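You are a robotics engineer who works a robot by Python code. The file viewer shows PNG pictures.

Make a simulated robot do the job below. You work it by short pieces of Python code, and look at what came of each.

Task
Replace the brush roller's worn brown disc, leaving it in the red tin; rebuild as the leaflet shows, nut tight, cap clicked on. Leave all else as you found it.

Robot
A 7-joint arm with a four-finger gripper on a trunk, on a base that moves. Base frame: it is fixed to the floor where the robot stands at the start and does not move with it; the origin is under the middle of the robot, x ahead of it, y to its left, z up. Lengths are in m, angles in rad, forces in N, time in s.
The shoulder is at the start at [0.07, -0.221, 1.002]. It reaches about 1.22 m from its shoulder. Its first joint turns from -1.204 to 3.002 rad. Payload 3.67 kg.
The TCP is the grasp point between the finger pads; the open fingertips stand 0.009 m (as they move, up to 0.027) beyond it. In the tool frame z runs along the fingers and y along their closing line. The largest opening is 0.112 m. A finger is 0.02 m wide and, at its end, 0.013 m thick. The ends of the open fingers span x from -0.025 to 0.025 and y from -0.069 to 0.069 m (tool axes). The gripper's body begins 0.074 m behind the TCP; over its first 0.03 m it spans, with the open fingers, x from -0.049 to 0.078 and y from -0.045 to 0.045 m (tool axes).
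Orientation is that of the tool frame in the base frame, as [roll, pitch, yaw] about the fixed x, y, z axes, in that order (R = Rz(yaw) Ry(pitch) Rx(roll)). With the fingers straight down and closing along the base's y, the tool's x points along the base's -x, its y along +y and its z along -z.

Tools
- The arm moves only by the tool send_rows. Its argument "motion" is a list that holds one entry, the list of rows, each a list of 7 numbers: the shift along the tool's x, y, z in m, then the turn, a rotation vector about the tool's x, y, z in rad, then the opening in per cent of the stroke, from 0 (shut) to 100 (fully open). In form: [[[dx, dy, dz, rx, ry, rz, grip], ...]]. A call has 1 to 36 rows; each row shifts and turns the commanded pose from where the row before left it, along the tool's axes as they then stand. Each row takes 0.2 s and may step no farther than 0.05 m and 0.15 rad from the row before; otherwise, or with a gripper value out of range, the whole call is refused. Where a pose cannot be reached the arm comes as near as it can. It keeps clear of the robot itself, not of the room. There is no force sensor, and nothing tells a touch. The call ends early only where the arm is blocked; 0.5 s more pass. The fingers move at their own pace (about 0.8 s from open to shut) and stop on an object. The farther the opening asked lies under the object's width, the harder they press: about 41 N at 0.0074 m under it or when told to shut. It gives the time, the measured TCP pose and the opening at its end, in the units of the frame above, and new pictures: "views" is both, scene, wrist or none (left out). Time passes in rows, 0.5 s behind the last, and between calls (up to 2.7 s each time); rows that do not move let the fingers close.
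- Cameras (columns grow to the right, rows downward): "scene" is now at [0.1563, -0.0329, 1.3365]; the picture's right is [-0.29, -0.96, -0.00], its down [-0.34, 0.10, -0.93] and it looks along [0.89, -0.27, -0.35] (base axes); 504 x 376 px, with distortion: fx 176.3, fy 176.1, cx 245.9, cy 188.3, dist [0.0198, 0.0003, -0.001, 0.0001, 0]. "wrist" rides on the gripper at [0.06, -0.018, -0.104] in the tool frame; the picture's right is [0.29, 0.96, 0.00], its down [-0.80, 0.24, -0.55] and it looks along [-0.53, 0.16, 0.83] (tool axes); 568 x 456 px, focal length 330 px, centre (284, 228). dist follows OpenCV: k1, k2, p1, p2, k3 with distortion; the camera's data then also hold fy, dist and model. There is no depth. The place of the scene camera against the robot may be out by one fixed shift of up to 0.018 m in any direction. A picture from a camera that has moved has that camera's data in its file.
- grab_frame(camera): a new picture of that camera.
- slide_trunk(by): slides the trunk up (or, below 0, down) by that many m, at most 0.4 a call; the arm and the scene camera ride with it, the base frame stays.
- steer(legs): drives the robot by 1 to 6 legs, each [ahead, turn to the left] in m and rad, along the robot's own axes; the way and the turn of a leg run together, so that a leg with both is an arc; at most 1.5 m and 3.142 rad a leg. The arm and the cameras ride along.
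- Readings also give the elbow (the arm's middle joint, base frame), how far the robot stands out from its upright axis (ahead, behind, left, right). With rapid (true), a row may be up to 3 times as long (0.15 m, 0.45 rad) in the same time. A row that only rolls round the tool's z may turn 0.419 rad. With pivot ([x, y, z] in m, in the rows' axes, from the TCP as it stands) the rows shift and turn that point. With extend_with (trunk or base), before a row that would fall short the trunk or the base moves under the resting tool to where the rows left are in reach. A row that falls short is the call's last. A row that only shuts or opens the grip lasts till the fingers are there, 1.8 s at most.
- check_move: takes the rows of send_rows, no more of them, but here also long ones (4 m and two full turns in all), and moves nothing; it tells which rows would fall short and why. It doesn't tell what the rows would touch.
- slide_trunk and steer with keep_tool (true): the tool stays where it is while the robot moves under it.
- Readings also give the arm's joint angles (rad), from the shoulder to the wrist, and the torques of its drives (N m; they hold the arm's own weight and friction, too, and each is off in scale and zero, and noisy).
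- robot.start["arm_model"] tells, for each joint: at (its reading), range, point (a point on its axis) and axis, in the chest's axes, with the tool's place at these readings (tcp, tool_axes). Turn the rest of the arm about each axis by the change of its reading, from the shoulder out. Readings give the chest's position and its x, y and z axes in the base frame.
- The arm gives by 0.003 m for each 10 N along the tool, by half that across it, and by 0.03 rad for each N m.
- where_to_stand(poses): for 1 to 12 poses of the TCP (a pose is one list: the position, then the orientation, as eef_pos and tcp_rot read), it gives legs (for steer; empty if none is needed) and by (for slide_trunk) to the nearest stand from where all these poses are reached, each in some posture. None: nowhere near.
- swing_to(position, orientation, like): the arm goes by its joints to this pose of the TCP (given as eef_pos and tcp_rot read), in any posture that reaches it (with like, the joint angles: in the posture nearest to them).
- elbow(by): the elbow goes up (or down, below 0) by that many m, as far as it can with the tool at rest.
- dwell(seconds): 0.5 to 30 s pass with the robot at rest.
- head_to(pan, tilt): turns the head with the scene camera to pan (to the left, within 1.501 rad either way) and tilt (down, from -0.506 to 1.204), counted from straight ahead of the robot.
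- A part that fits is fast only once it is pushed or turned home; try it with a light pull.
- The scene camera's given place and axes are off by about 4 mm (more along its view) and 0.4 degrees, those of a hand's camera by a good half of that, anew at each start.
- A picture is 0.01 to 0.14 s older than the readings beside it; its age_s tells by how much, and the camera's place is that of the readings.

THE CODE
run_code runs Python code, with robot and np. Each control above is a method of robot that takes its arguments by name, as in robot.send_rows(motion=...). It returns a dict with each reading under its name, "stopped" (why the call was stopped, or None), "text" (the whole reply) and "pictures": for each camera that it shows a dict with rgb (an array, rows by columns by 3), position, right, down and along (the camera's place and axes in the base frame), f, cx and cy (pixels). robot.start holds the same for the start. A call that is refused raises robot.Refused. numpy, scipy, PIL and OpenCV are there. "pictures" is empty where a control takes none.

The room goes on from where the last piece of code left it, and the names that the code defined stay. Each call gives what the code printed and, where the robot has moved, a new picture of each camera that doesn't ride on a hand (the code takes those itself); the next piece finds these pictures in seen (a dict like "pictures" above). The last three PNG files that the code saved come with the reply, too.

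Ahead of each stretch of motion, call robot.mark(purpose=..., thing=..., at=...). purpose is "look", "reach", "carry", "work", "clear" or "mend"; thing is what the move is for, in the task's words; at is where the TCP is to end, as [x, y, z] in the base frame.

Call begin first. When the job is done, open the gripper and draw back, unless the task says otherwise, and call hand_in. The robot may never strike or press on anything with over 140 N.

Request:
begin()

```text
The code runs in /workdir/runs/start0.
time: 0.0
eef_pos: [0.5089, -0.5283, 1.1883]
tcp_rot: [-3.14, 0.0, -3.141]
grip_width: 0.1119
joint angles: [2.96, -0.126, -0.792, 1.817, 0.225, -1.29, -0.84]
joint torques: [22.13, -9.48, -3.91, -16.95, 0.11, 0.14, 0.33]
elbow: [0.1886, -0.1848, 1.5097]
trunk travel left (down, up): [-0.45, 0.39]
robot x, y, heading: [0.0023, 0.0016, -0.002]
stands out: [0.572, 0.28, 0.3, 0.607]
chest position: [0.0, 0.0006, 1.0009]
chest axes: [[1.0, 0.0, -0.0001], [0.0, 1.0, 0.0004], [0.0001, -0.0004, 1.0]]
head pan, tilt: [-0.297, 0.363]
at 0 s; pictures: scene
```

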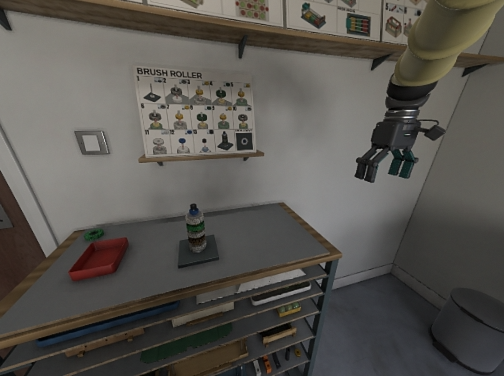

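```python
import cv2, os
from PIL import Image
print(robot.start.keys())
print(robot.start['text'])
print(robot.start['arm_model'])
def save(img,name,scale=1,crop=None):
    a=img
    if crop: a=a[crop[1]:crop[3],crop[0]:crop[2]]
    if scale!=1: a=cv2.resize(a,None,fx=scale,fy=scale,interpolation=cv2.INTER_CUBIC)
    Image.fromarray(a).save(name)
s=robot.grab_frame(camera='scene'); 
p=s['pictures']['scene']
print({k:v for k,v in p.items() if k!='rgb'})
save(p['rgb'],'a.png',7,(125,55,275,175))
save(p['rgb'],'b.png',5,(50,185,260,295))
w=robot.grab_frame(camera='wrist')['pictures']['wrist']
print({k:v for k,v in w.items() if k!='rgb'})
save(w['rgb'],'c.png',2)
```

```text
dict_keys(['stopped', 'text', 'time', 'eef_pos', 'tcp_rot', 'grip_width', 'joint angles', 'joint torques', 'elbow', 'trunk travel left (down, up)', 'robot x, y, heading', 'stands out', 'chest position', 'chest axes', 'head pan, tilt', 'pictures', 'arm_model'])
time: 0.0
eef_pos: [0.5089, -0.5283, 1.1883]
tcp_rot: [-3.14, 0.0, -3.141]
grip_width: 0.1119
joint angles: [2.96, -0.126, -0.792, 1.817, 0.225, -1.29, -0.84]
joint torques: [22.13, -9.48, -3.91, -16.95, 0.11, 0.14, 0.33]
elbow: [0.1886, -0.1848, 1.5097]
trunk travel left (down, up): [-0.45, 0.39]
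robot x, y, heading: [0.0023, 0.0016, -0.002]
stands out: [0.572, 0.28, 0.3, 0.607]
chest position: [0.0, 0.0006, 1.0009]
chest axes: [[1.0, 0.0, -0.0001], [0.0, 1.0, 0.0004], [0.0001, -0.0004, 1.0]]
head pan, tilt: [-0.297, 0.363]
{'at': [2.96008, -0.12479, -0.79238, 1.81706, 0.2255, -1.2905, -0.83985], 'range': [[-1.15192, 2.96706], [-0.40143, 2.56563], [-2.56563, 2.56563], [0.03491, 2.51327], [-2.86234, 2.86234], [-2.00713, 2.00713], [-3.00197, 3.00197]], 'point': [[0.0699, -0.1358, 0.0001], [0.0699, -0.2211, 0.0002], [0.0978, -0.2016, 0.1524], [0.1888, -0.182, 0.5062], [0.3, -0.2938, 0.4981], [0.5095, -0.5274, 0.408], [0.5095, -0.5274, 0.353]], 'axis': [[0.0, -1.0, 0.0004], [0.9836, -0.0001, -0.1805], [0.1791, 0.1248, 0.9759], [0.6846, 0.6966, -0.2147], [0.6416, -0.7156, -0.276], [-0.7446, -0.6675, -0.0001], [0.0005, -0.0004, -1.0]], 'slides': [False, False, False, False, False, False, False], 'tcp': [0.5096, -0.5275, 0.1865], 'tool_axes': [[-1.0, 0.0, -0.0005], [0.0, 1.0, -0.0004], [0.0005, -0.0004, -1.0]]}
{'position': array([ 0.1563, -0.0329,  1.3365]), 'right': array([-2.916e-01, -9.565e-01, -3.000e-04]), 'down': array([-0.3395,  0.1038, -0.9349]), 'along': array([ 0.8943, -0.2725, -0.355 ]), 'f': 176.3, 'cx': 245.9, 'cy': 188.3, 'fy': 176.1, 'dist': array([ 0.0198,  0.0003, -0.001 ,  0.0001,  0.    ]), 'model': 'radial', 'age_s': 0.1}
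{'position': array([ 0.4494, -0.5458,  1.292 ]), 'right': array([-2.891e-01,  9.573e-01,  3.000e-04]), 'down': array([0.7963, 0.2403, 0.555 ]), 'along': array([ 0.5313,  0.1606, -0.8318]), 'f': 330.1, 'cx': 284.0, 'cy': 228.0, 'age_s': 0.099}
at 0 s; pictures: a.png, b.png, c.png
```

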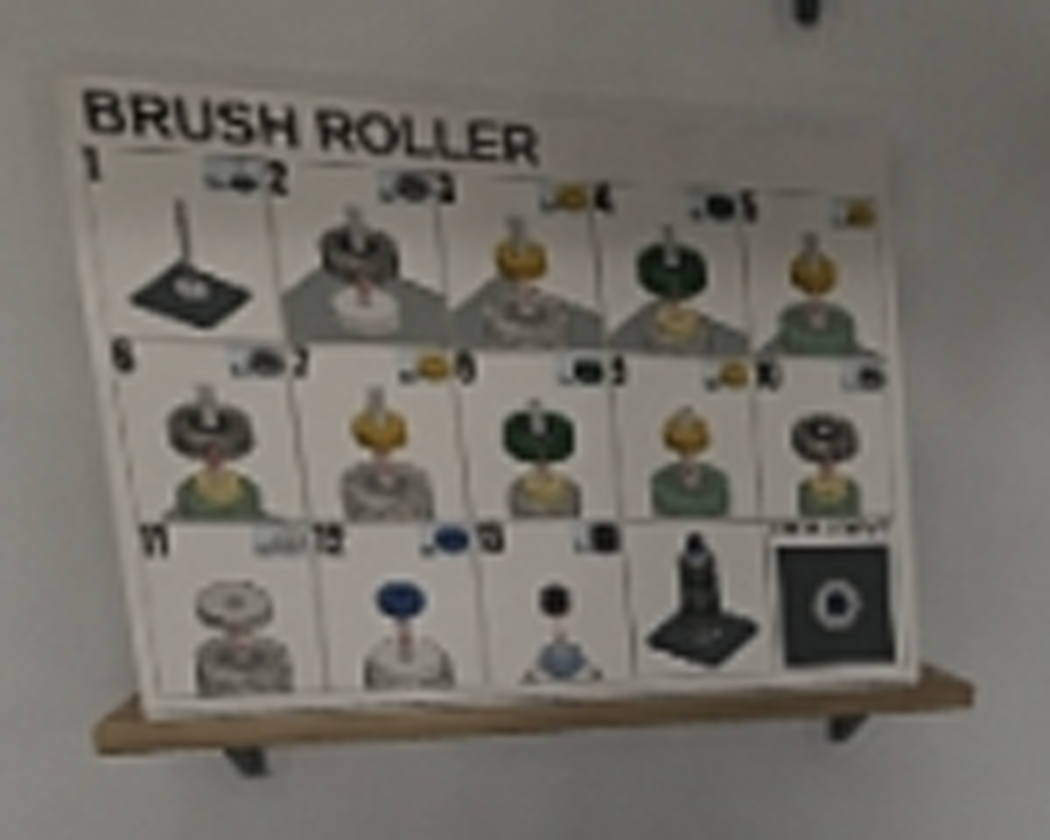

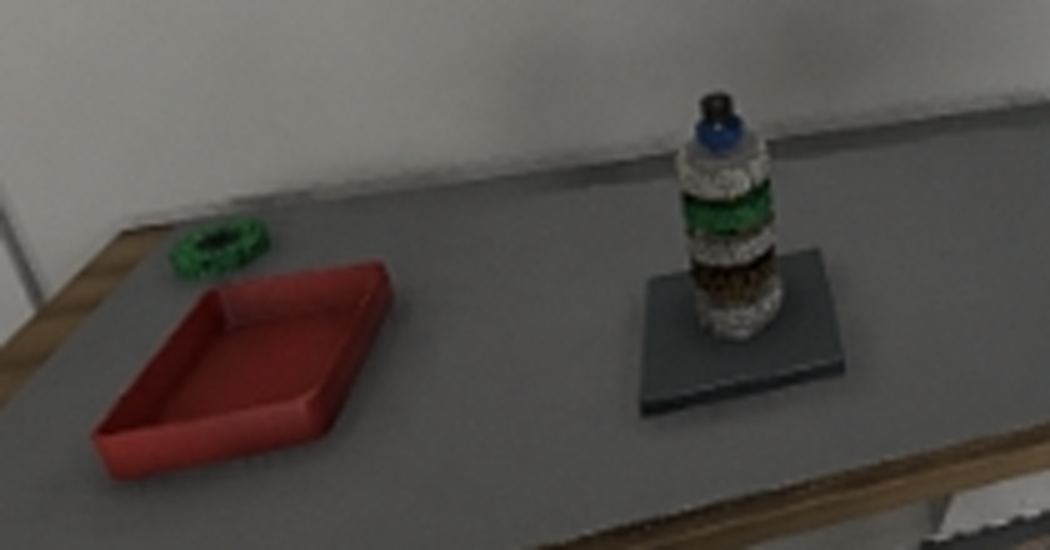

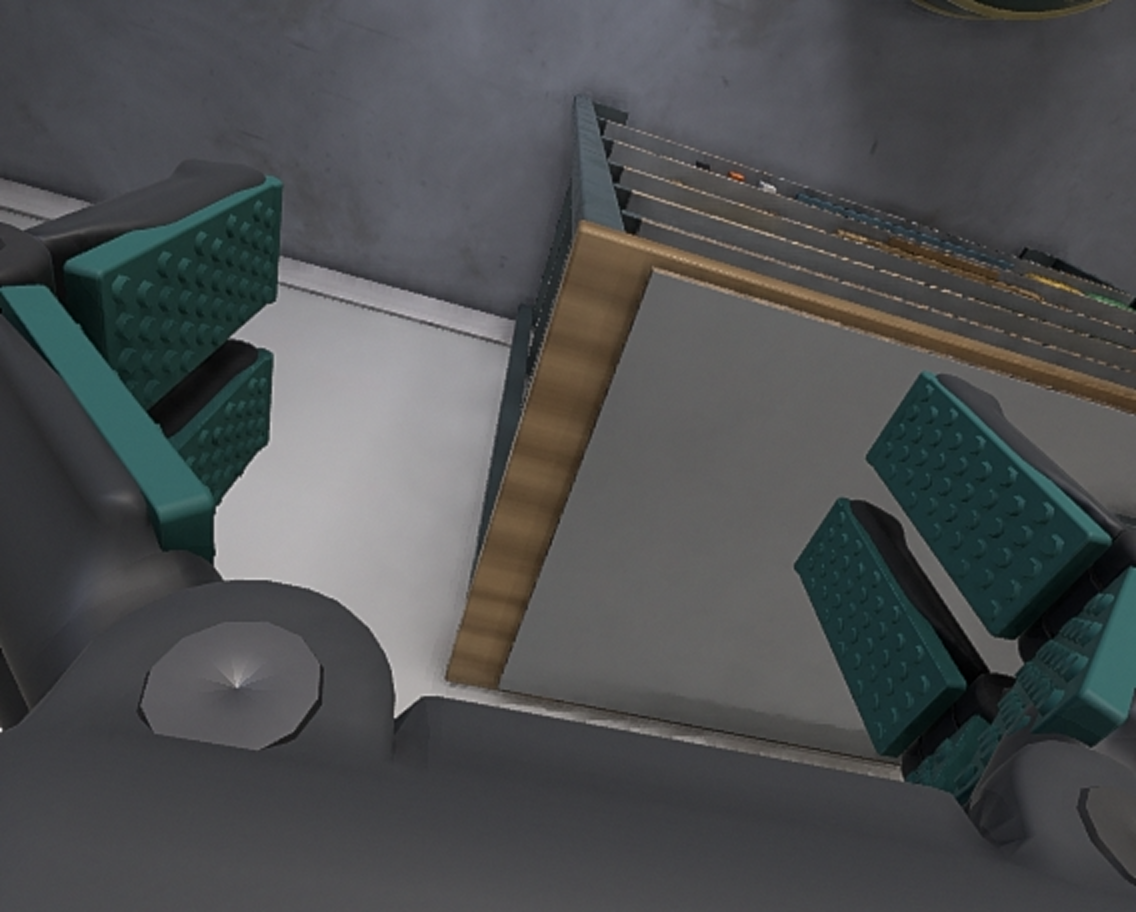

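```python
from scipy.spatial.transform import Rotation as Rot
def ray(p,u,v):
    if 'dist' in p:
        K=np.array([[p['f'],0,p['cx']],[0,p['fy'],p['cy']],[0,0,1]])
        x,y=cv2.undistortPoints(np.array([[[u,v]]],float),K,np.array(p['dist']))[0,0]
    else: x,y=(u-p['cx'])/p['f'],(v-p['cy'])/p['f']
    d=np.array(p['along'])+x*np.array(p['right'])+y*np.array(p['down'])
    return np.array(p['position']),d/np.linalg.norm(d)
def onz(p,u,v,z):
    o,d=ray(p,u,v); return o+d*(z-o[2])/d[2]
def proj(p,X):
    X=np.atleast_2d(X)-p['position']
    c=np.stack([X@p['right'],X@p['down'],X@p['along']],1)
    if 'dist' in p:
        K=np.array([[p['f'],0,p['cx']],[0,p['fy'],p['cy']],[0,0,1]])
        return cv2.projectPoints(c,np.zeros(3),np.zeros(3),K,np.array(p['dist']))[0][:,0]
    return np.stack([p['cx']+p['f']*c[:,0]/c[:,2],p['cy']+p['f']*c[:,1]/c[:,2]],1)
def tri(rays):
    A=np.zeros((3,3));b=np.zeros(3)
    for o,d in rays:
        M=np.eye(3)-np.outer(d,d);A+=M;b+=M@o
    X=np.linalg.solve(A,b)
    return X,[np.linalg.norm(np.cross(X-o,d)) for o,d in rays]
def avg(cam,n=8):
    ps=[robot.grab_frame(camera=cam)['pictures'][cam] for i in range(n)]
    q=dict(ps[-1]); q['rgb']=np.mean([x['rgb'].astype(float) for x in ps],0).round().astype(np.uint8); return q
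S0=avg('scene',12); W0=w
print(tri([ray(S0,342,254),ray(W0,291,111)]))
print(tri([ray(S0,283,202),ray(W0,224,341)]))
g=lambda a:(255*(a/255.)**0.7).astype(np.uint8)
save(g(S0['rgb']),'a.png',3)
save(g(S0['rgb']),'b.png',12,(165,195,235,275))
save(g(S0['rgb']),'c.png',8,(130,60,265,165))
```

```text
(array([ 0.54356775, -0.5087345 ,  0.89205744]), [np.float64(0.00032729829006147105), np.float64(0.0003272982900616811)])
(array([ 0.97043233, -0.50360662,  0.90320022]), [np.float64(0.0014040777206905213), np.float64(0.0014040777206904128)])
at 0 s; pictures: a.png, b.png, c.png
```

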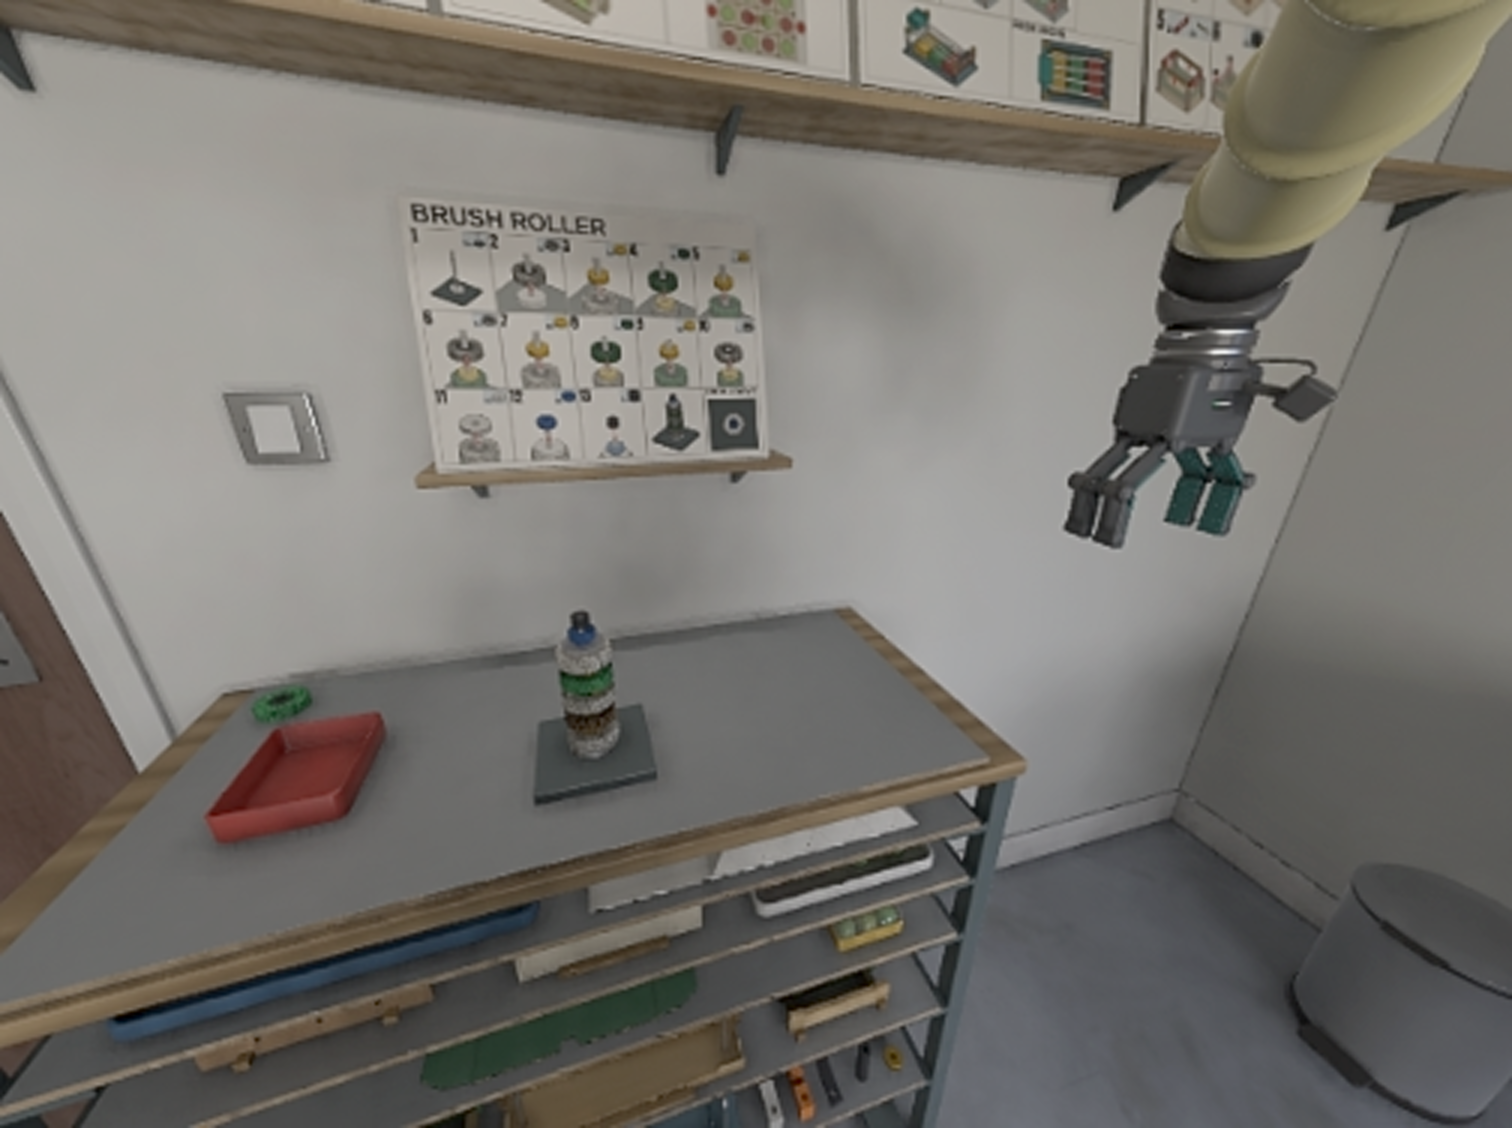

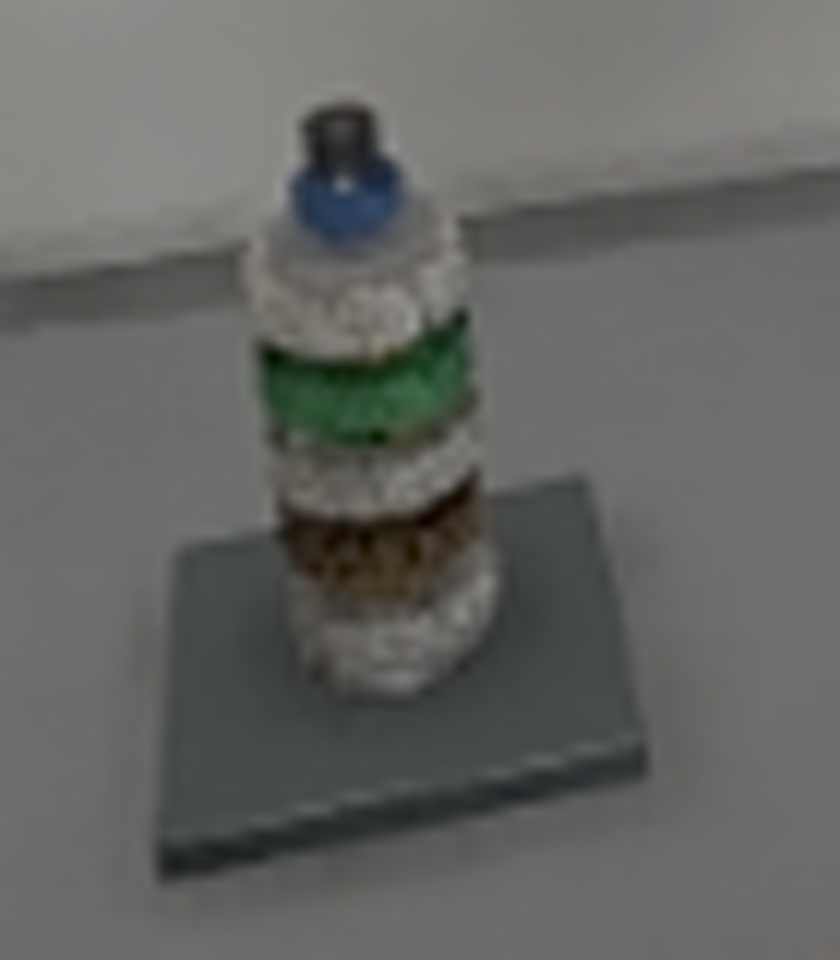

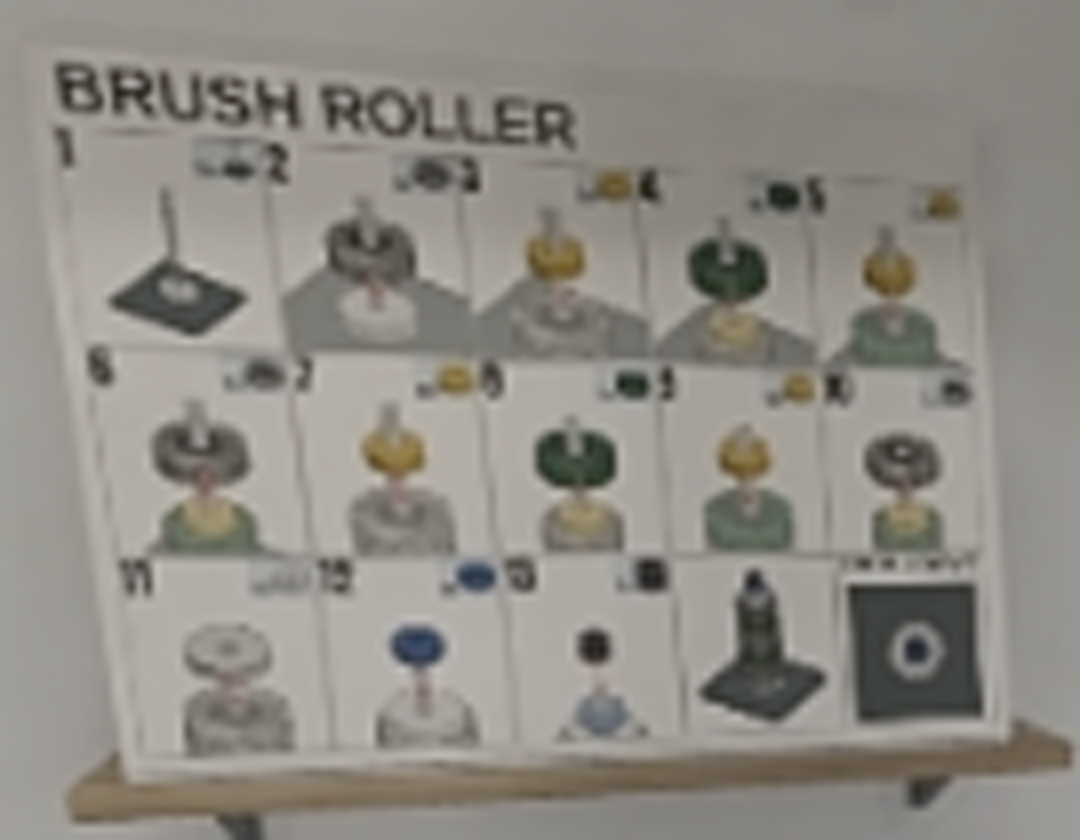

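```python
np.set_printoptions(precision=4,suppress=True)
zt=0.897
for n,(u,v) in dict(bl=(165+160/12,195+880/12),br=(165+648/12,195+775/12)).items(): print(n,onz(S0,u-.5,v-.5,zt))
for n,(u,v) in dict(tl=(165+160/12,195+845/12),tr=(165+645/12,195+738/12),tbl=(165+178/12,195+548/12),tbr=(165+588/12,195+478/12)).items(): print(n,onz(S0,u-.5,v-.5,zt+0.014))
for n,(u,v) in dict(green=(282/3,705/3),tin1=(218/3,840/3),tin2=(343/3,818/3),tin3=(385/3,738/3),tblL=(222/3,694/3),tblR=(850/3,607/3),front=(0,1008/3)).items(): print(n,onz(S0,u-.5,v-.5,zt+(0.01 if n=='green' else 0)))
c=np.mean([onz(S0,u-.5,v-.5,zt+0.014) for u,v in [(165+160/12,195+845/12),(165+645/12,195+738/12),(165+178/12,195+548/12),(165+588/12,195+478/12)]],0);print(c)
for z in np.arange(0.9,1.16,0.02): print(round(z,2),(proj(S0,[c[0],c[1],z])[0]+.5-[165,195])*12)
for u,v in [(402,195),(757,218),(770,455),(437,470)]:
    o,d=ray(S0,u/3,v/3); print(o+d*(0.95-o[0])/d[0])
```

```text
bl [0.6405 0.0472 0.897 ]
br [ 0.6401 -0.0827  0.897 ]
tl [0.6376 0.0453 0.911 ]
tr [ 0.6391 -0.0824  0.911 ]
tbl [0.7676 0.0467 0.911 ]
tbr [ 0.7665 -0.0825  0.911 ]
green [0.9149 0.3764 0.907 ]
tin1 [0.6879 0.3391 0.897 ]
tin2 [0.6819 0.2342 0.897 ]
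tin3 [0.8118 0.2319 0.897 ]
tblL [0.9888 0.4774 0.897 ]
tblR [ 0.9873 -0.5113  0.897 ]
front [0.5596 0.4002 0.897 ]
[ 0.7027 -0.0182  0.911 ]
0.9 [402.0259 667.8853]
0.92 [395.7013 613.4118]
0.94 [389.2208 557.7452]
0.96 [382.5779 500.8411]
0.98 [375.766  442.6526]
1.0 [368.7779 383.1304]
1.02 [361.606  322.2222]
1.04 [354.2425 259.8726]
1.06 [346.6787 196.0233]
1.08 [338.9056 130.612 ]
1.1 [330.9136  63.573 ]
1.12 [322.6925  -5.1636]
1.14 [314.2313 -75.6724]
[0.95   0.1201 1.5106]
[ 0.95  -0.302  1.518]
[ 0.95   -0.3282  1.2017]
[0.95   0.1436 1.2029]
at 0 s; pictures: none, as the robot has not moved
```

```python
D=[np.pi,0,np.pi]
poses=[[0.703,-0.018,1.15]+D,[0.703,-0.018,0.96]+D,[0.915,0.376,0.91]+D,[0.915,0.376,1.0]+D,[0.75,0.285,0.92]+D,[0.65,-0.35,0.91]+D,[0.82,-0.35,0.91]+D]
r=robot.where_to_stand(poses=poses);print(r['text'])
AM=robot.start['arm_model']
q0=np.array(AM['at']);PT=np.array(AM['point']);AX=np.array(AM['axis']);AX/=np.linalg.norm(AX,axis=1)[:,None];RG=np.array(AM['range'])
def fk(q):
    R=np.eye(3);t=np.zeros(3);pts=[];axs=[]
    for i in range(7):
        pts.append(R@PT[i]+t);axs.append(R@AX[i])
        Ri=Rot.from_rotvec(AX[i]*(q[i]-q0[i])).as_matrix()
        t=t+R@(PT[i]-Ri@PT[i]);R=R@Ri
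    return R@np.array(AM['tcp'])+t,R@np.array(AM['tool_axes']).T,np.array(pts),np.array(axs)
print(fk(q0))
print(np.linalg.norm(PT[3]-PT[1]),np.linalg.norm(PT[5]-PT[3]))
```

```text
legs: [[0.0, 0.588], [0.2704, 0.0], [0.0, -0.588]]
by: 0.0
(array([ 0.5096, -0.5275,  0.1865]), array([[-1.    ,  0.    ,  0.0005],
       [ 0.    ,  1.    , -0.0004],
       [-0.0005, -0.0004, -1.    ]]), array([[ 0.0699, -0.1358,  0.0001],
       [ 0.0699, -0.2211,  0.0002],
       [ 0.0978, -0.2016,  0.1524],
       [ 0.1888, -0.182 ,  0.5062],
       [ 0.3   , -0.2938,  0.4981],
       [ 0.5095, -0.5274,  0.408 ],
       [ 0.5095, -0.5274,  0.353 ]]), array([[ 0.    , -1.    ,  0.0004],
       [ 0.9836, -0.0001, -0.1805],
       [ 0.1791,  0.1248,  0.9759],
       [ 0.6846,  0.6966, -0.2147],
       [ 0.6416, -0.7156, -0.276 ],
       [-0.7446, -0.6675, -0.0001],
       [ 0.0005, -0.0004, -1.    ]]))
0.5212504388487361 0.4814487407814044
at 0 s; pictures: scene
```

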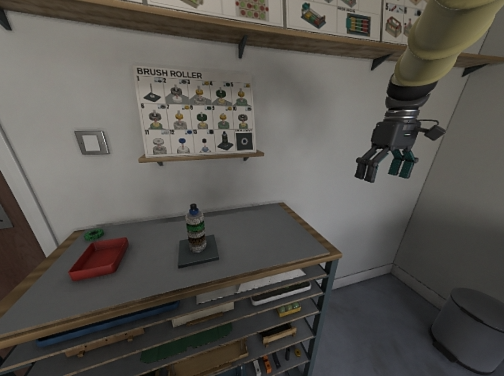

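```python
def overlay(p,pts_list,name,scale,crop,gam=True,cols=None):
    a=p['rgb'][crop[1]:crop[3],crop[0]:crop[2]]
    if gam:a=g(a)
    a=cv2.resize(a,None,fx=scale,fy=scale,interpolation=cv2.INTER_CUBIC).copy()
    C=[(255,0,0),(0,255,255),(255,255,0),(255,0,255),(0,255,0),(0,100,255)]
    for i,P in enumerate(pts_list):
        uv=(proj(p,np.array(P))+.5-[crop[0],crop[1]])*scale
        col=cols[i] if cols else C[i%6]
        if len(uv)==1: cv2.circle(a,tuple(uv[0].round().astype(int)),3,col,-1)
        else: cv2.polylines(a,[(uv*16).round().astype(np.int32)],False,col,1,cv2.LINE_AA,4)
    Image.fromarray(a).save(name)
def circ(c,r,n=48,R=np.eye(3)):
    t=np.linspace(0,2*np.pi,n+1);return np.array(c)+(np.stack([r*np.cos(t),r*np.sin(t),0*t],1))@R.T
def pose(r): return np.array(r['eef_pos']),Rot.from_euler('xyz',r['tcp_rot']).as_matrix()
P0,R0=pose(robot.start)
rect=lambda x0,x1,y0,y1,z:np.array([[x0,y0,z],[x1,y0,z],[x1,y1,z],[x0,y1,z],[x0,y0,z]])
L=[rect(-.049,.078,-.045,.045,-.074),rect(-.049,.078,-.045,.045,-.104),rect(-.025,.025,-.069,.069,.009),np.array([[.06,-.018,-.104]])]
overlay(S0,[P0+l@R0.T for l in L],'a.png',9,(345,95,455,195))
overlay(S0,[circ([c[0],c[1],z],.031) for z in np.arange(0.92,1.06,0.03)]+[[[c[0],c[1],z]] for z in (1.04,1.05,1.06,1.07,1.08,1.09)],'b.png',12,(165,195,235,275))
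```

```text
at 0 s; pictures: a.png, b.png
```

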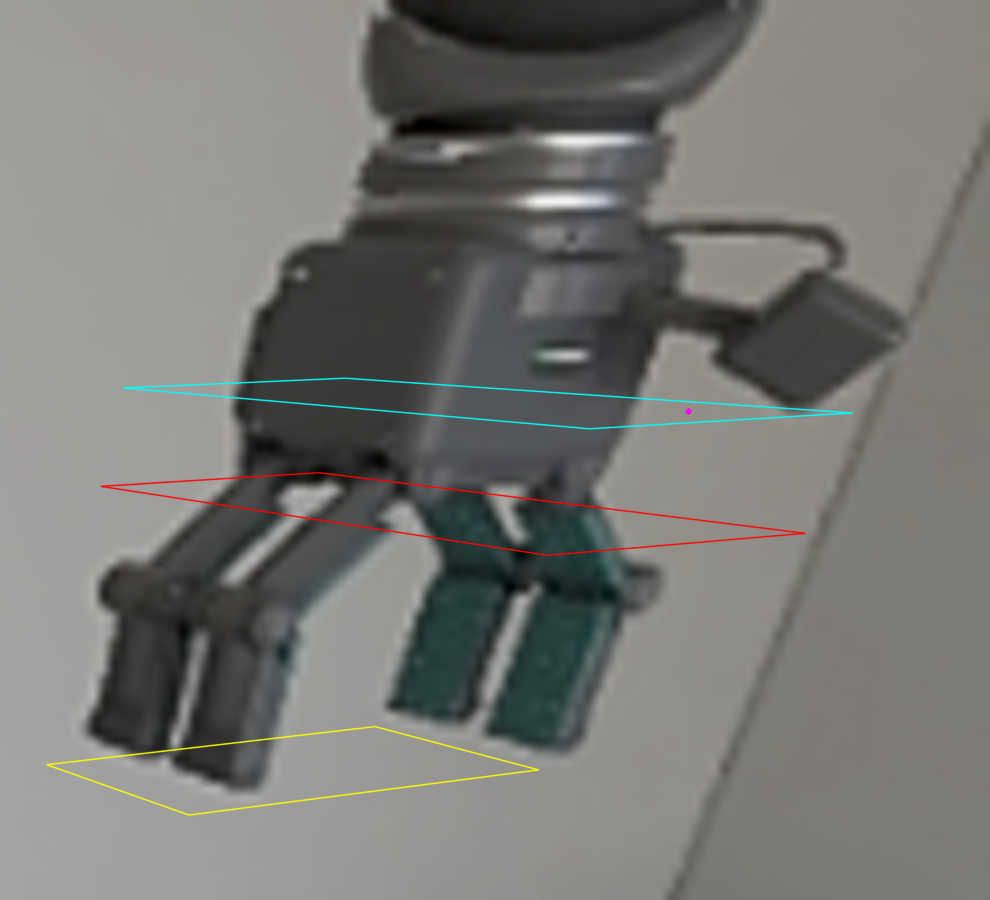

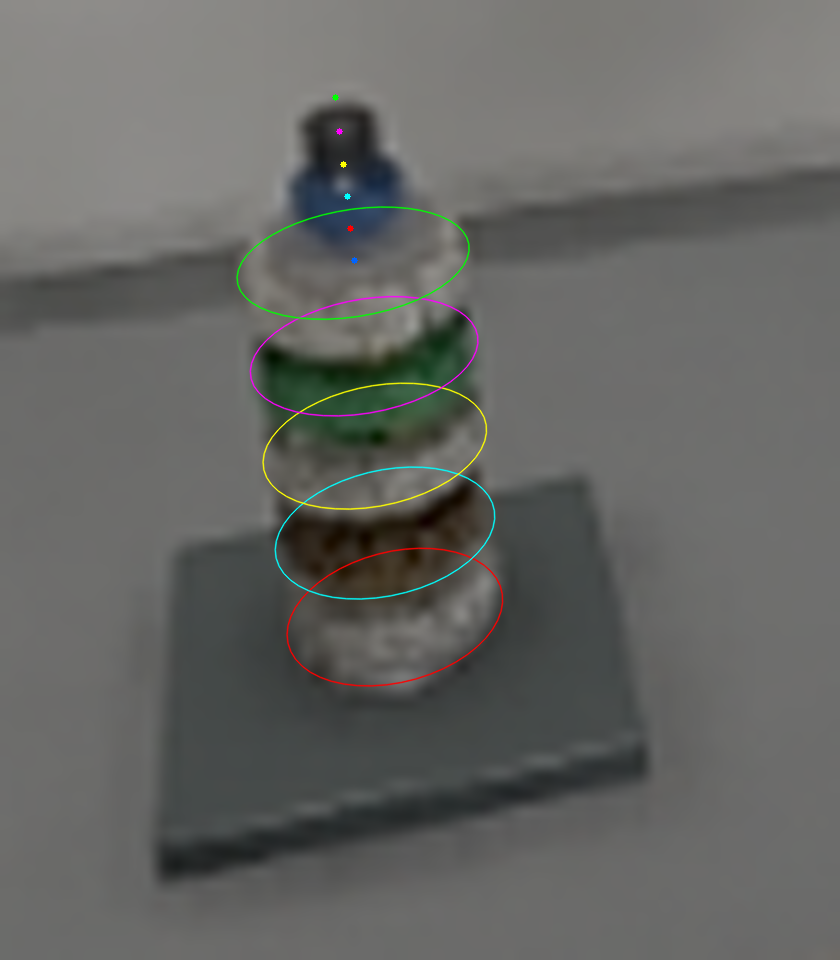

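```python
robot.mark(purpose='reach',thing='cap',at=[0.688,-0.254,1.188])
r=robot.steer(legs=[[0.0,0.45]]);print(r['text'])
S1=avg('scene',12);W1=avg('wrist',4)
save(g(S1['rgb']),'a.png',3);save(g(W1['rgb']),'b.png',2)
```

```text
time: 1.8
eef_pos: [0.6896, -0.2553, 1.1881]
tcp_rot: [-3.141, 0.0, -2.693]
grip_width: 0.1119
joint angles: [2.96, -0.124, -0.792, 1.817, 0.223, -1.29, -0.84]
joint torques: [20.04, -8.65, -3.95, -17.76, 0.13, 0.31, 0.31]
elbow: [0.2465, -0.0835, 1.5099]
trunk travel left (down, up): [-0.45, 0.39]
robot x, y, heading: [-0.0004, -0.0009, 0.448]
stands out: [0.572, 0.28, 0.3, 0.607]
chest position: [0.0001, 0.0005, 1.0009]
chest axes: [[0.9007, 0.4344, 0.0001], [-0.4344, 0.9007, 0.0005], [0.0002, -0.0005, 1.0]]
head pan, tilt: [-0.297, 0.363]
at 2 s; pictures: scene, a.png, b.png
```

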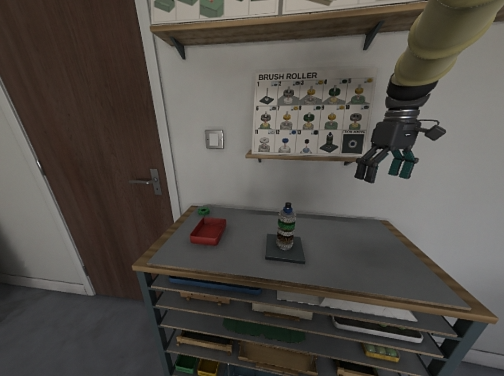

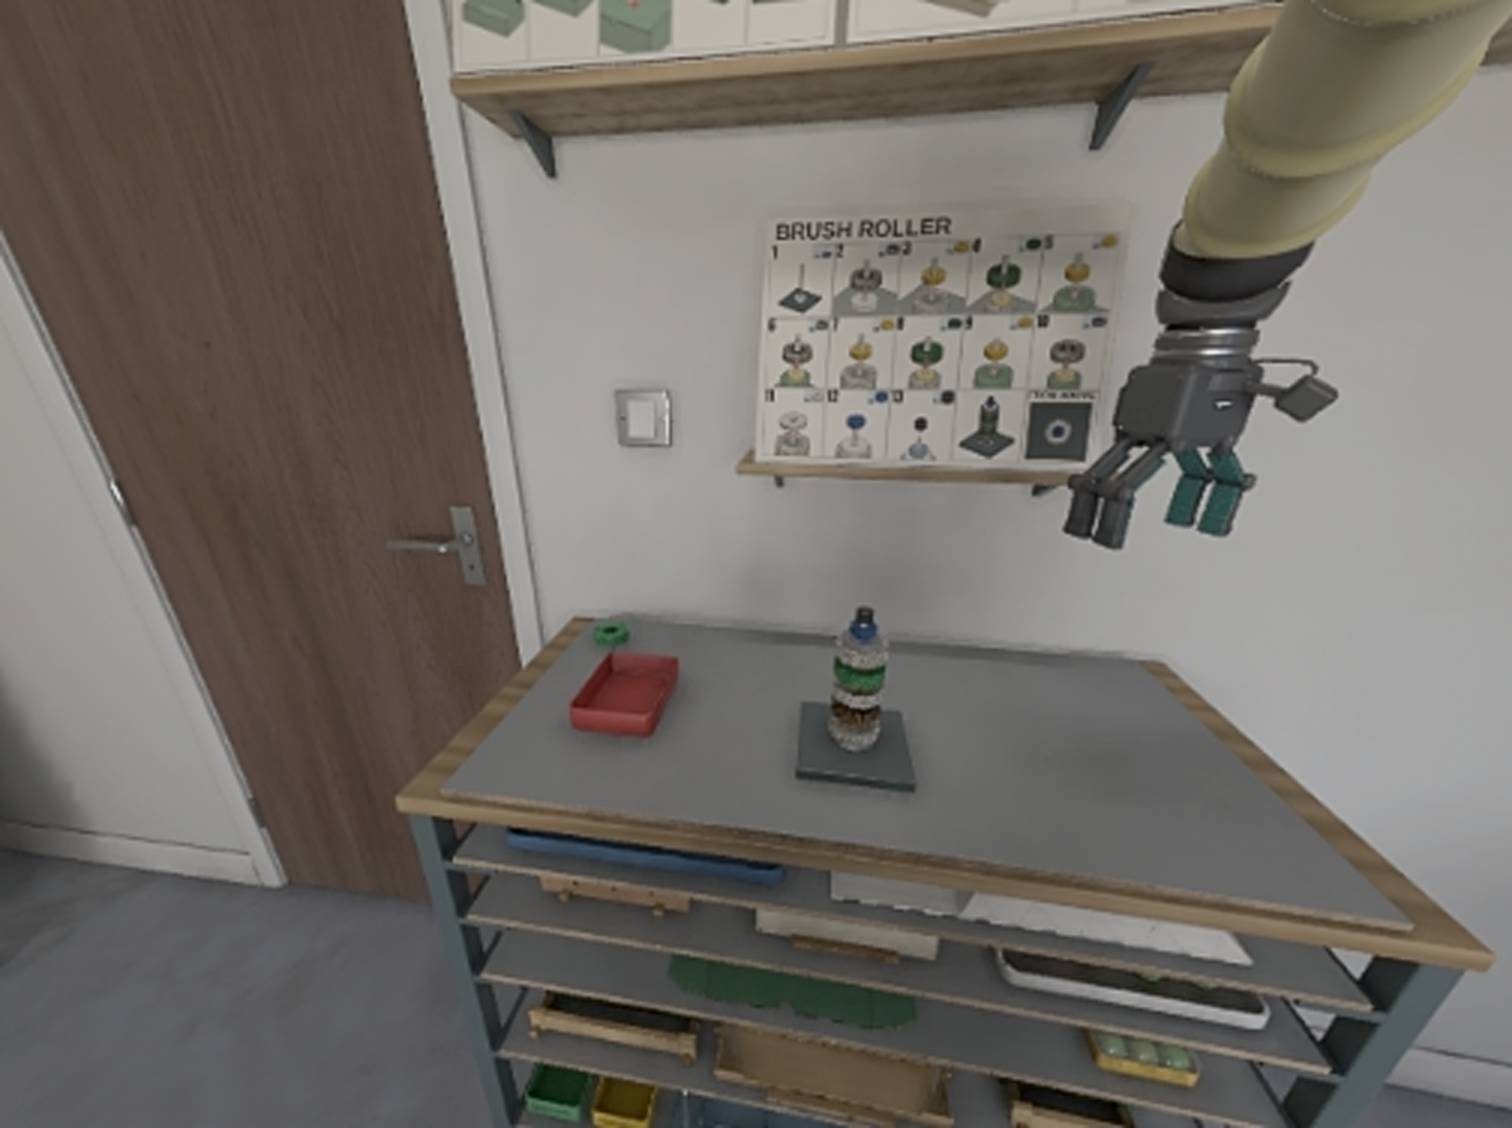

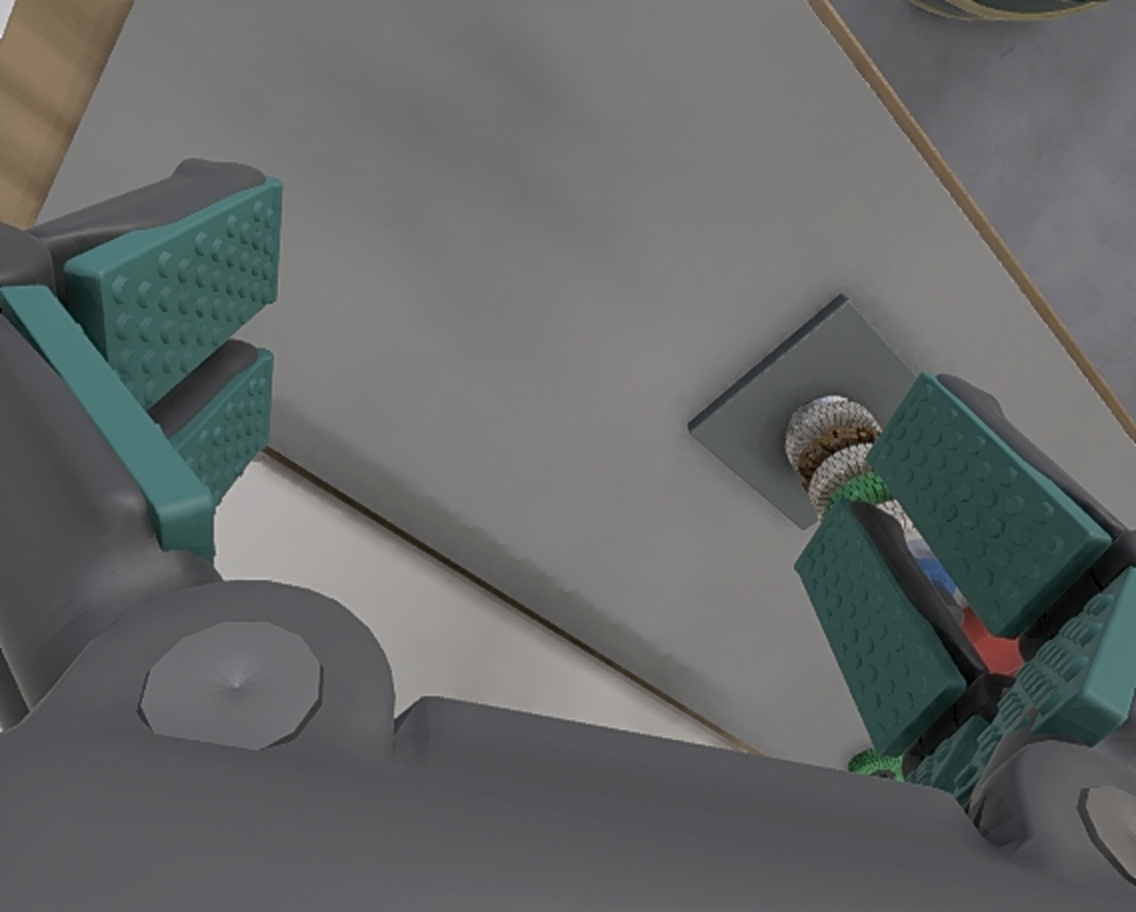

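```python
def RT(psi,th=0.0):
    # psi: azimuth of hand's forward (-x tool); th: fingers tilted forward
    return Rot.from_euler('z',psi).as_matrix()@Rot.from_euler('y',-th).as_matrix()@np.diag([-1.,1,-1])
P1,R1=pose(r)
CAMp=R1.T@(W1['position']-P1);CAMR=R1.T@np.stack([W1['right'],W1['down'],W1['along']],1)
print(CAMp,CAMR, R0.T@(W0['position']-P0))
def vcam(P,R):
    A=R@CAMR
    return dict(position=P+R@CAMp,right=A[:,0],down=A[:,1],along=A[:,2],f=330.1,cx=284.,cy=228.)
for P in ([0.65,-0.11,1.14],[0.63,-0.11,1.13],[0.66,-0.09,1.14],[0.703,-0.018,1.13]):
    print(P,proj(vcam(np.array(P),RT(0.448)),[[0.703,-0.018,z] for z in (0.91,1.0,1.085)]).round().tolist())
print(onz(W1,842/2,294/2,0.911),onz(W1,691/2,434/2,0.911),onz(W1,803/2,529/2,0.911))
print(tri([ray(W1,846/2,297/2),ray(S1,914/3-.33,780/3-.33)]),tri([ray(W1,693/2,434/2),ray(S1,902/3-.33,712/3-.33)]),tri([ray(W1,803/2,529/2),ray(S1,801/3-.33,703/3-.33)]))
print(tri([ray(W1,877/2,768/2),ray(S1,611/3-.33,630/3-.33)]))
# fingertip corners in tool frame
T=vcam(np.zeros(3),np.eye(3))
print(proj(T,[[.025,-.056,.009],[.005,-.056,.009],[-.005,-.056,.009],[-.025,-.056,.009],[.025,.056,.009],[.005,.056,.009],[-.005,.056,.009],[-.025,.056,.009]])*2)
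```

```text
[ 0.0619 -0.0169 -0.103 ] [[ 0.2874 -0.7978 -0.5301]
 [ 0.9578  0.2391  0.1596]
 [-0.0008 -0.5535  0.8328]] [ 0.0595 -0.0176 -0.1037]
[0.65, -0.11, 1.14] [[311.0, 186.0], [318.0, 232.0], [329.0, 302.0]]
[0.63, -0.11, 1.13] [[299.0, 202.0], [303.0, 252.0], [309.0, 329.0]]
[0.66, -0.09, 1.14] [[305.0, 169.0], [310.0, 211.0], [319.0, 279.0]]
[0.703, -0.018, 1.13] [[282.0, 92.0], [281.0, 119.0], [280.0, 169.0]]
[ 0.6324 -0.0846  0.911 ] [ 0.7583 -0.0776  0.911 ] [0.7576 0.0466 0.911 ]
(array([ 0.633 , -0.0813,  0.9143]), [np.float64(0.001990950782730258), np.float64(0.0019909507827301142)]) (array([ 0.7544, -0.0817,  0.9174]), [np.float64(0.0014243948463878917), np.float64(0.0014243948463878646)]) (array([0.7578, 0.0465, 0.9124]), [np.float64(0.000920676386861642), np.float64(0.0009206763868616405)])
(array([0.9014, 0.3673, 0.9143]), [np.float64(0.00811321553010703), np.float64(0.008113215530107375)])
[[269.6013 196.5022]
 [264.2101 309.8633]
 [261.8645 359.1853]
 [257.7337 446.043 ]
 [881.4814 375.8058]
 [828.7782 460.0866]
 [805.4119 497.4531]
 [763.6018 564.3142]]
at 2 s; pictures: none, as the robot has not moved
```

```python
from scipy.spatial.transform import Slerp
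CUR=dict(P=P1.copy(),R=R1.copy(),g=100.)
LOG=[];PICS={}
def pct(w): return float(np.clip(w/0.112*100,0,100))
def rows_from(poses,P=None,R=None):
    P=CUR['P'] if P is None else P;R=CUR['R'] if R is None else R
    rows=[]
    for Pn,Rn,gn in poses:
        d=R.T@(Pn-P);rv=Rot.from_matrix(R.T@Rn).as_rotvec()
        rows.append([float(x) for x in (*d,*rv,gn)]);P,R=Pn,Rn
    return rows
def seg(A,B,step=0.045,astep=0.14,n=None):
    # A,B=(P,R,g)
    rv=Rot.from_matrix(A[1].T@B[1]).as_rotvec()
    if n is None: n=max(1,int(np.ceil(max(np.linalg.norm(B[0]-A[0])/step,np.linalg.norm(rv)/astep)-1e-9)))
    return [(A[0]+(B[0]-A[0])*k/n,A[1]@Rot.from_rotvec(rv*k/n).as_matrix(),B[2]) for k in range(1,n+1)]
def cur(): return (CUR['P'].copy(),CUR['R'].copy(),CUR['g'])
def send(poses,verbose=True):
    r=None
    for i in range(0,len(poses),36):
        ch=poses[i:i+36]
        r=robot.send_rows(motion=[rows_from(ch)],views='none')
        CUR.update(P=np.array(ch[-1][0]).copy(),R=ch[-1][1].copy(),g=ch[-1][2])
        Pm,Rm=pose(r);LOG.append((cur(),r))
        if verbose: print('t',r['time'],'cmd',CUR['P'],'err mm',((Pm-CUR['P'])*1e3).round(1),'rot mrad',(Rot.from_matrix(Rm@CUR['R'].T).as_rotvec()*1e3).round(0),'w',r['grip_width'],'q',np.round(r['joint angles'],2),'tq',np.round(r['joint torques'],1))
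        if r['stopped']: print('STOPPED',r['stopped'],r['text']);raise RuntimeError('stopped')
    return r
def snap(name,n=3):
    w=avg('wrist',n);w['cmd']=cur();w['meas']=pose(LOG[-1][1]);w['w']=LOG[-1][1]['grip_width'];PICS[name]=w;return w
W1['cmd']=cur();W1['meas']=(P1,R1);PICS['w1']=W1
x=robot.grab_frame(camera='wrist');print(x['text'],x.keys())
robot.mark(purpose='reach',thing='cap',at=[0.645,-0.105,1.135])
r=send(seg(cur(),(np.array([0.645,-0.105,1.135]),RT(0.448),100)))
w=snap('w2');print(w['position'],CUR['R'].T@(w['position']-CUR['P']),w['meas'][1].T@(w['position']-w['meas'][0]))
save(g(w['rgb']),'a.png',2)
save(g(w['rgb']),'b.png',5,(230,140,400,350))
```

```text
taken dict_keys(['stopped', 'text', 'taken', 'pictures'])
t 3.0 cmd [ 0.645 -0.105  1.135] err mm [ 19.8 -74.   26. ] rot mrad [-1. -0.  1.] w 0.1119 q [ 2.93 -0.26 -0.75  1.92  0.35 -1.26 -0.84] tq [ 22.7  -2.5  -6.4 -16.2  -0.   -0.1   0.2]
[ 0.6193 -0.2204  1.2627] [ 0.0732 -0.0929 -0.1277] [ 0.059  -0.0176 -0.1017]
at 3 s; pictures: scene, a.png, b.png
```

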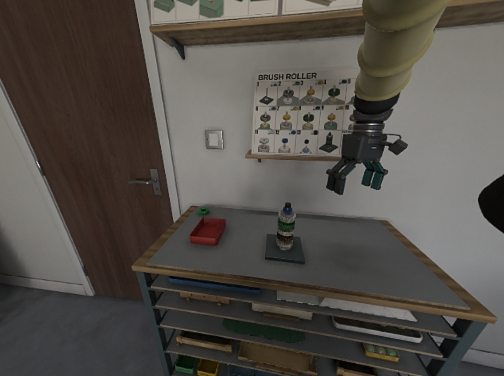

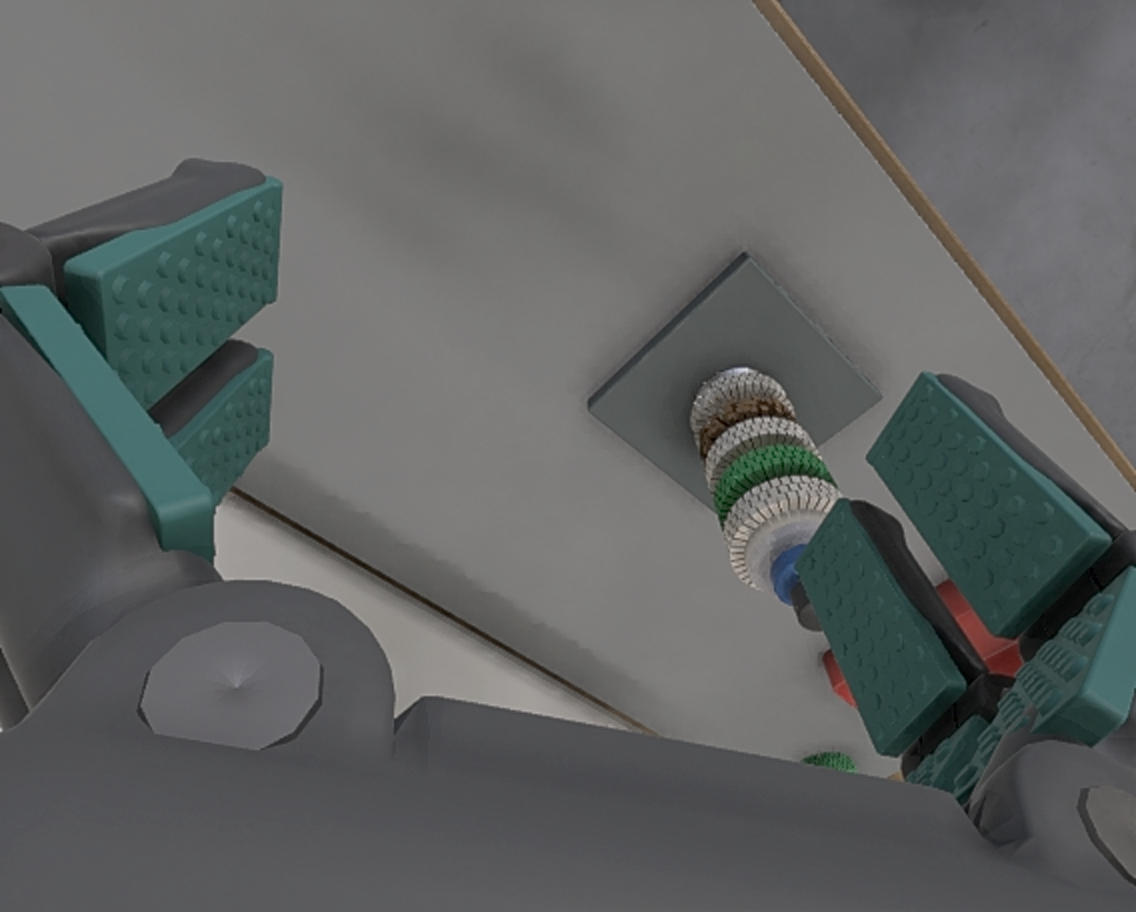

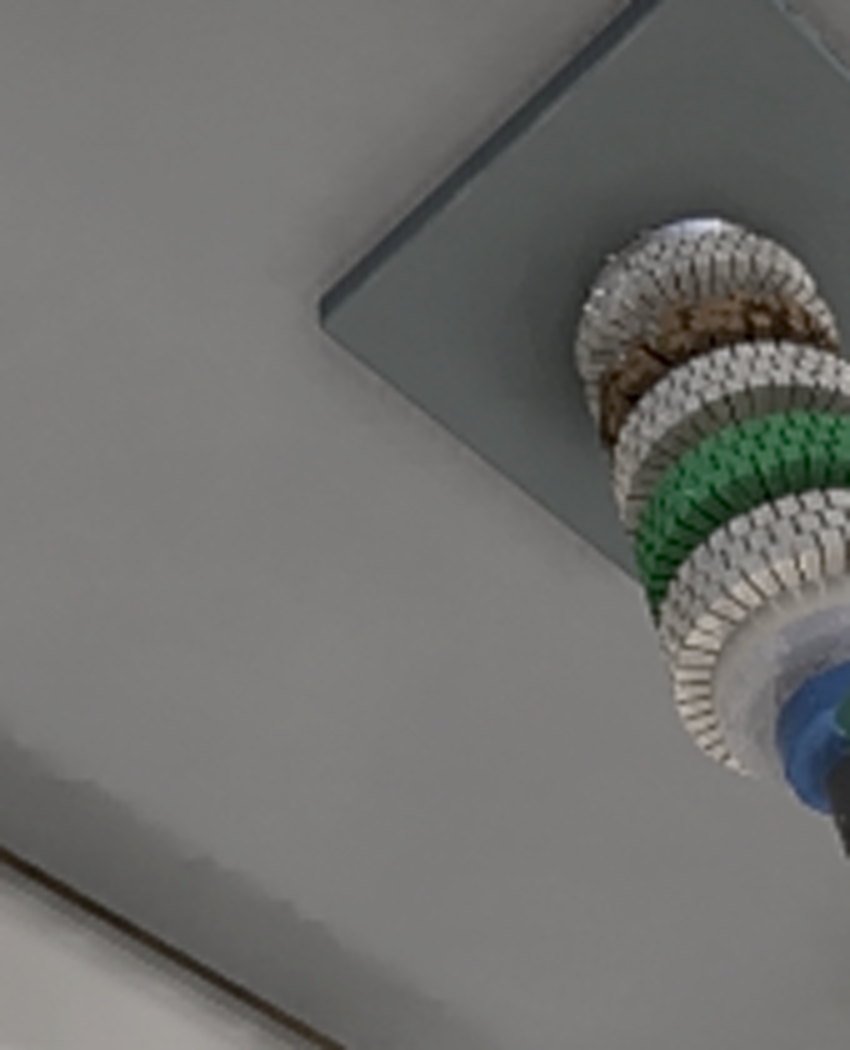

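```python
print(r['text']);print(r.keys())
x=robot.check_move(motion=[[[0,0,0,0,0,0,100]]]);print(x['text'])
```

```text
time: 3.0
eef_pos: [0.6648, -0.179, 1.161]
tcp_rot: [-3.141, 0.0, -2.693]
grip_width: 0.1119
joint angles: [2.934, -0.265, -0.754, 1.923, 0.353, -1.264, -0.841]
joint torques: [22.68, -2.51, -6.39, -16.25, -0.01, -0.06, 0.25]
elbow: [0.2267, -0.0103, 1.4937]
out of reach, approached as far as the arm can: row 3 (row 3: the arm would meet the robot's body; short by 0.041 m and 0.0 rad)
joints allow a turn about the tool's z of: [0.0, -2.094]
trunk travel left (down, up): [-0.45, 0.39]
robot x, y, heading: [-0.0004, -0.001, 0.448]
stands out: [0.586, 0.28, 0.3, 0.528]
chest position: [0.0001, 0.0009, 1.0014]
chest axes: [[0.9012, 0.4334, -0.0002], [-0.4334, 0.9012, 0.0002], [0.0003, 0.0, 1.0]]
head pan, tilt: [-0.297, 0.363]
dict_keys(['stopped', 'text', 'time', 'eef_pos', 'tcp_rot', 'grip_width', 'joint angles', 'joint torques', 'elbow', 'out of reach, approached as far as the arm can', "joints allow a turn about the tool's z of", 'trunk travel left (down, up)', 'robot x, y, heading', 'stands out', 'chest position', 'chest axes', 'head pan, tilt', 'pictures'])
every row is in reach
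at 3 s; pictures: scene
```

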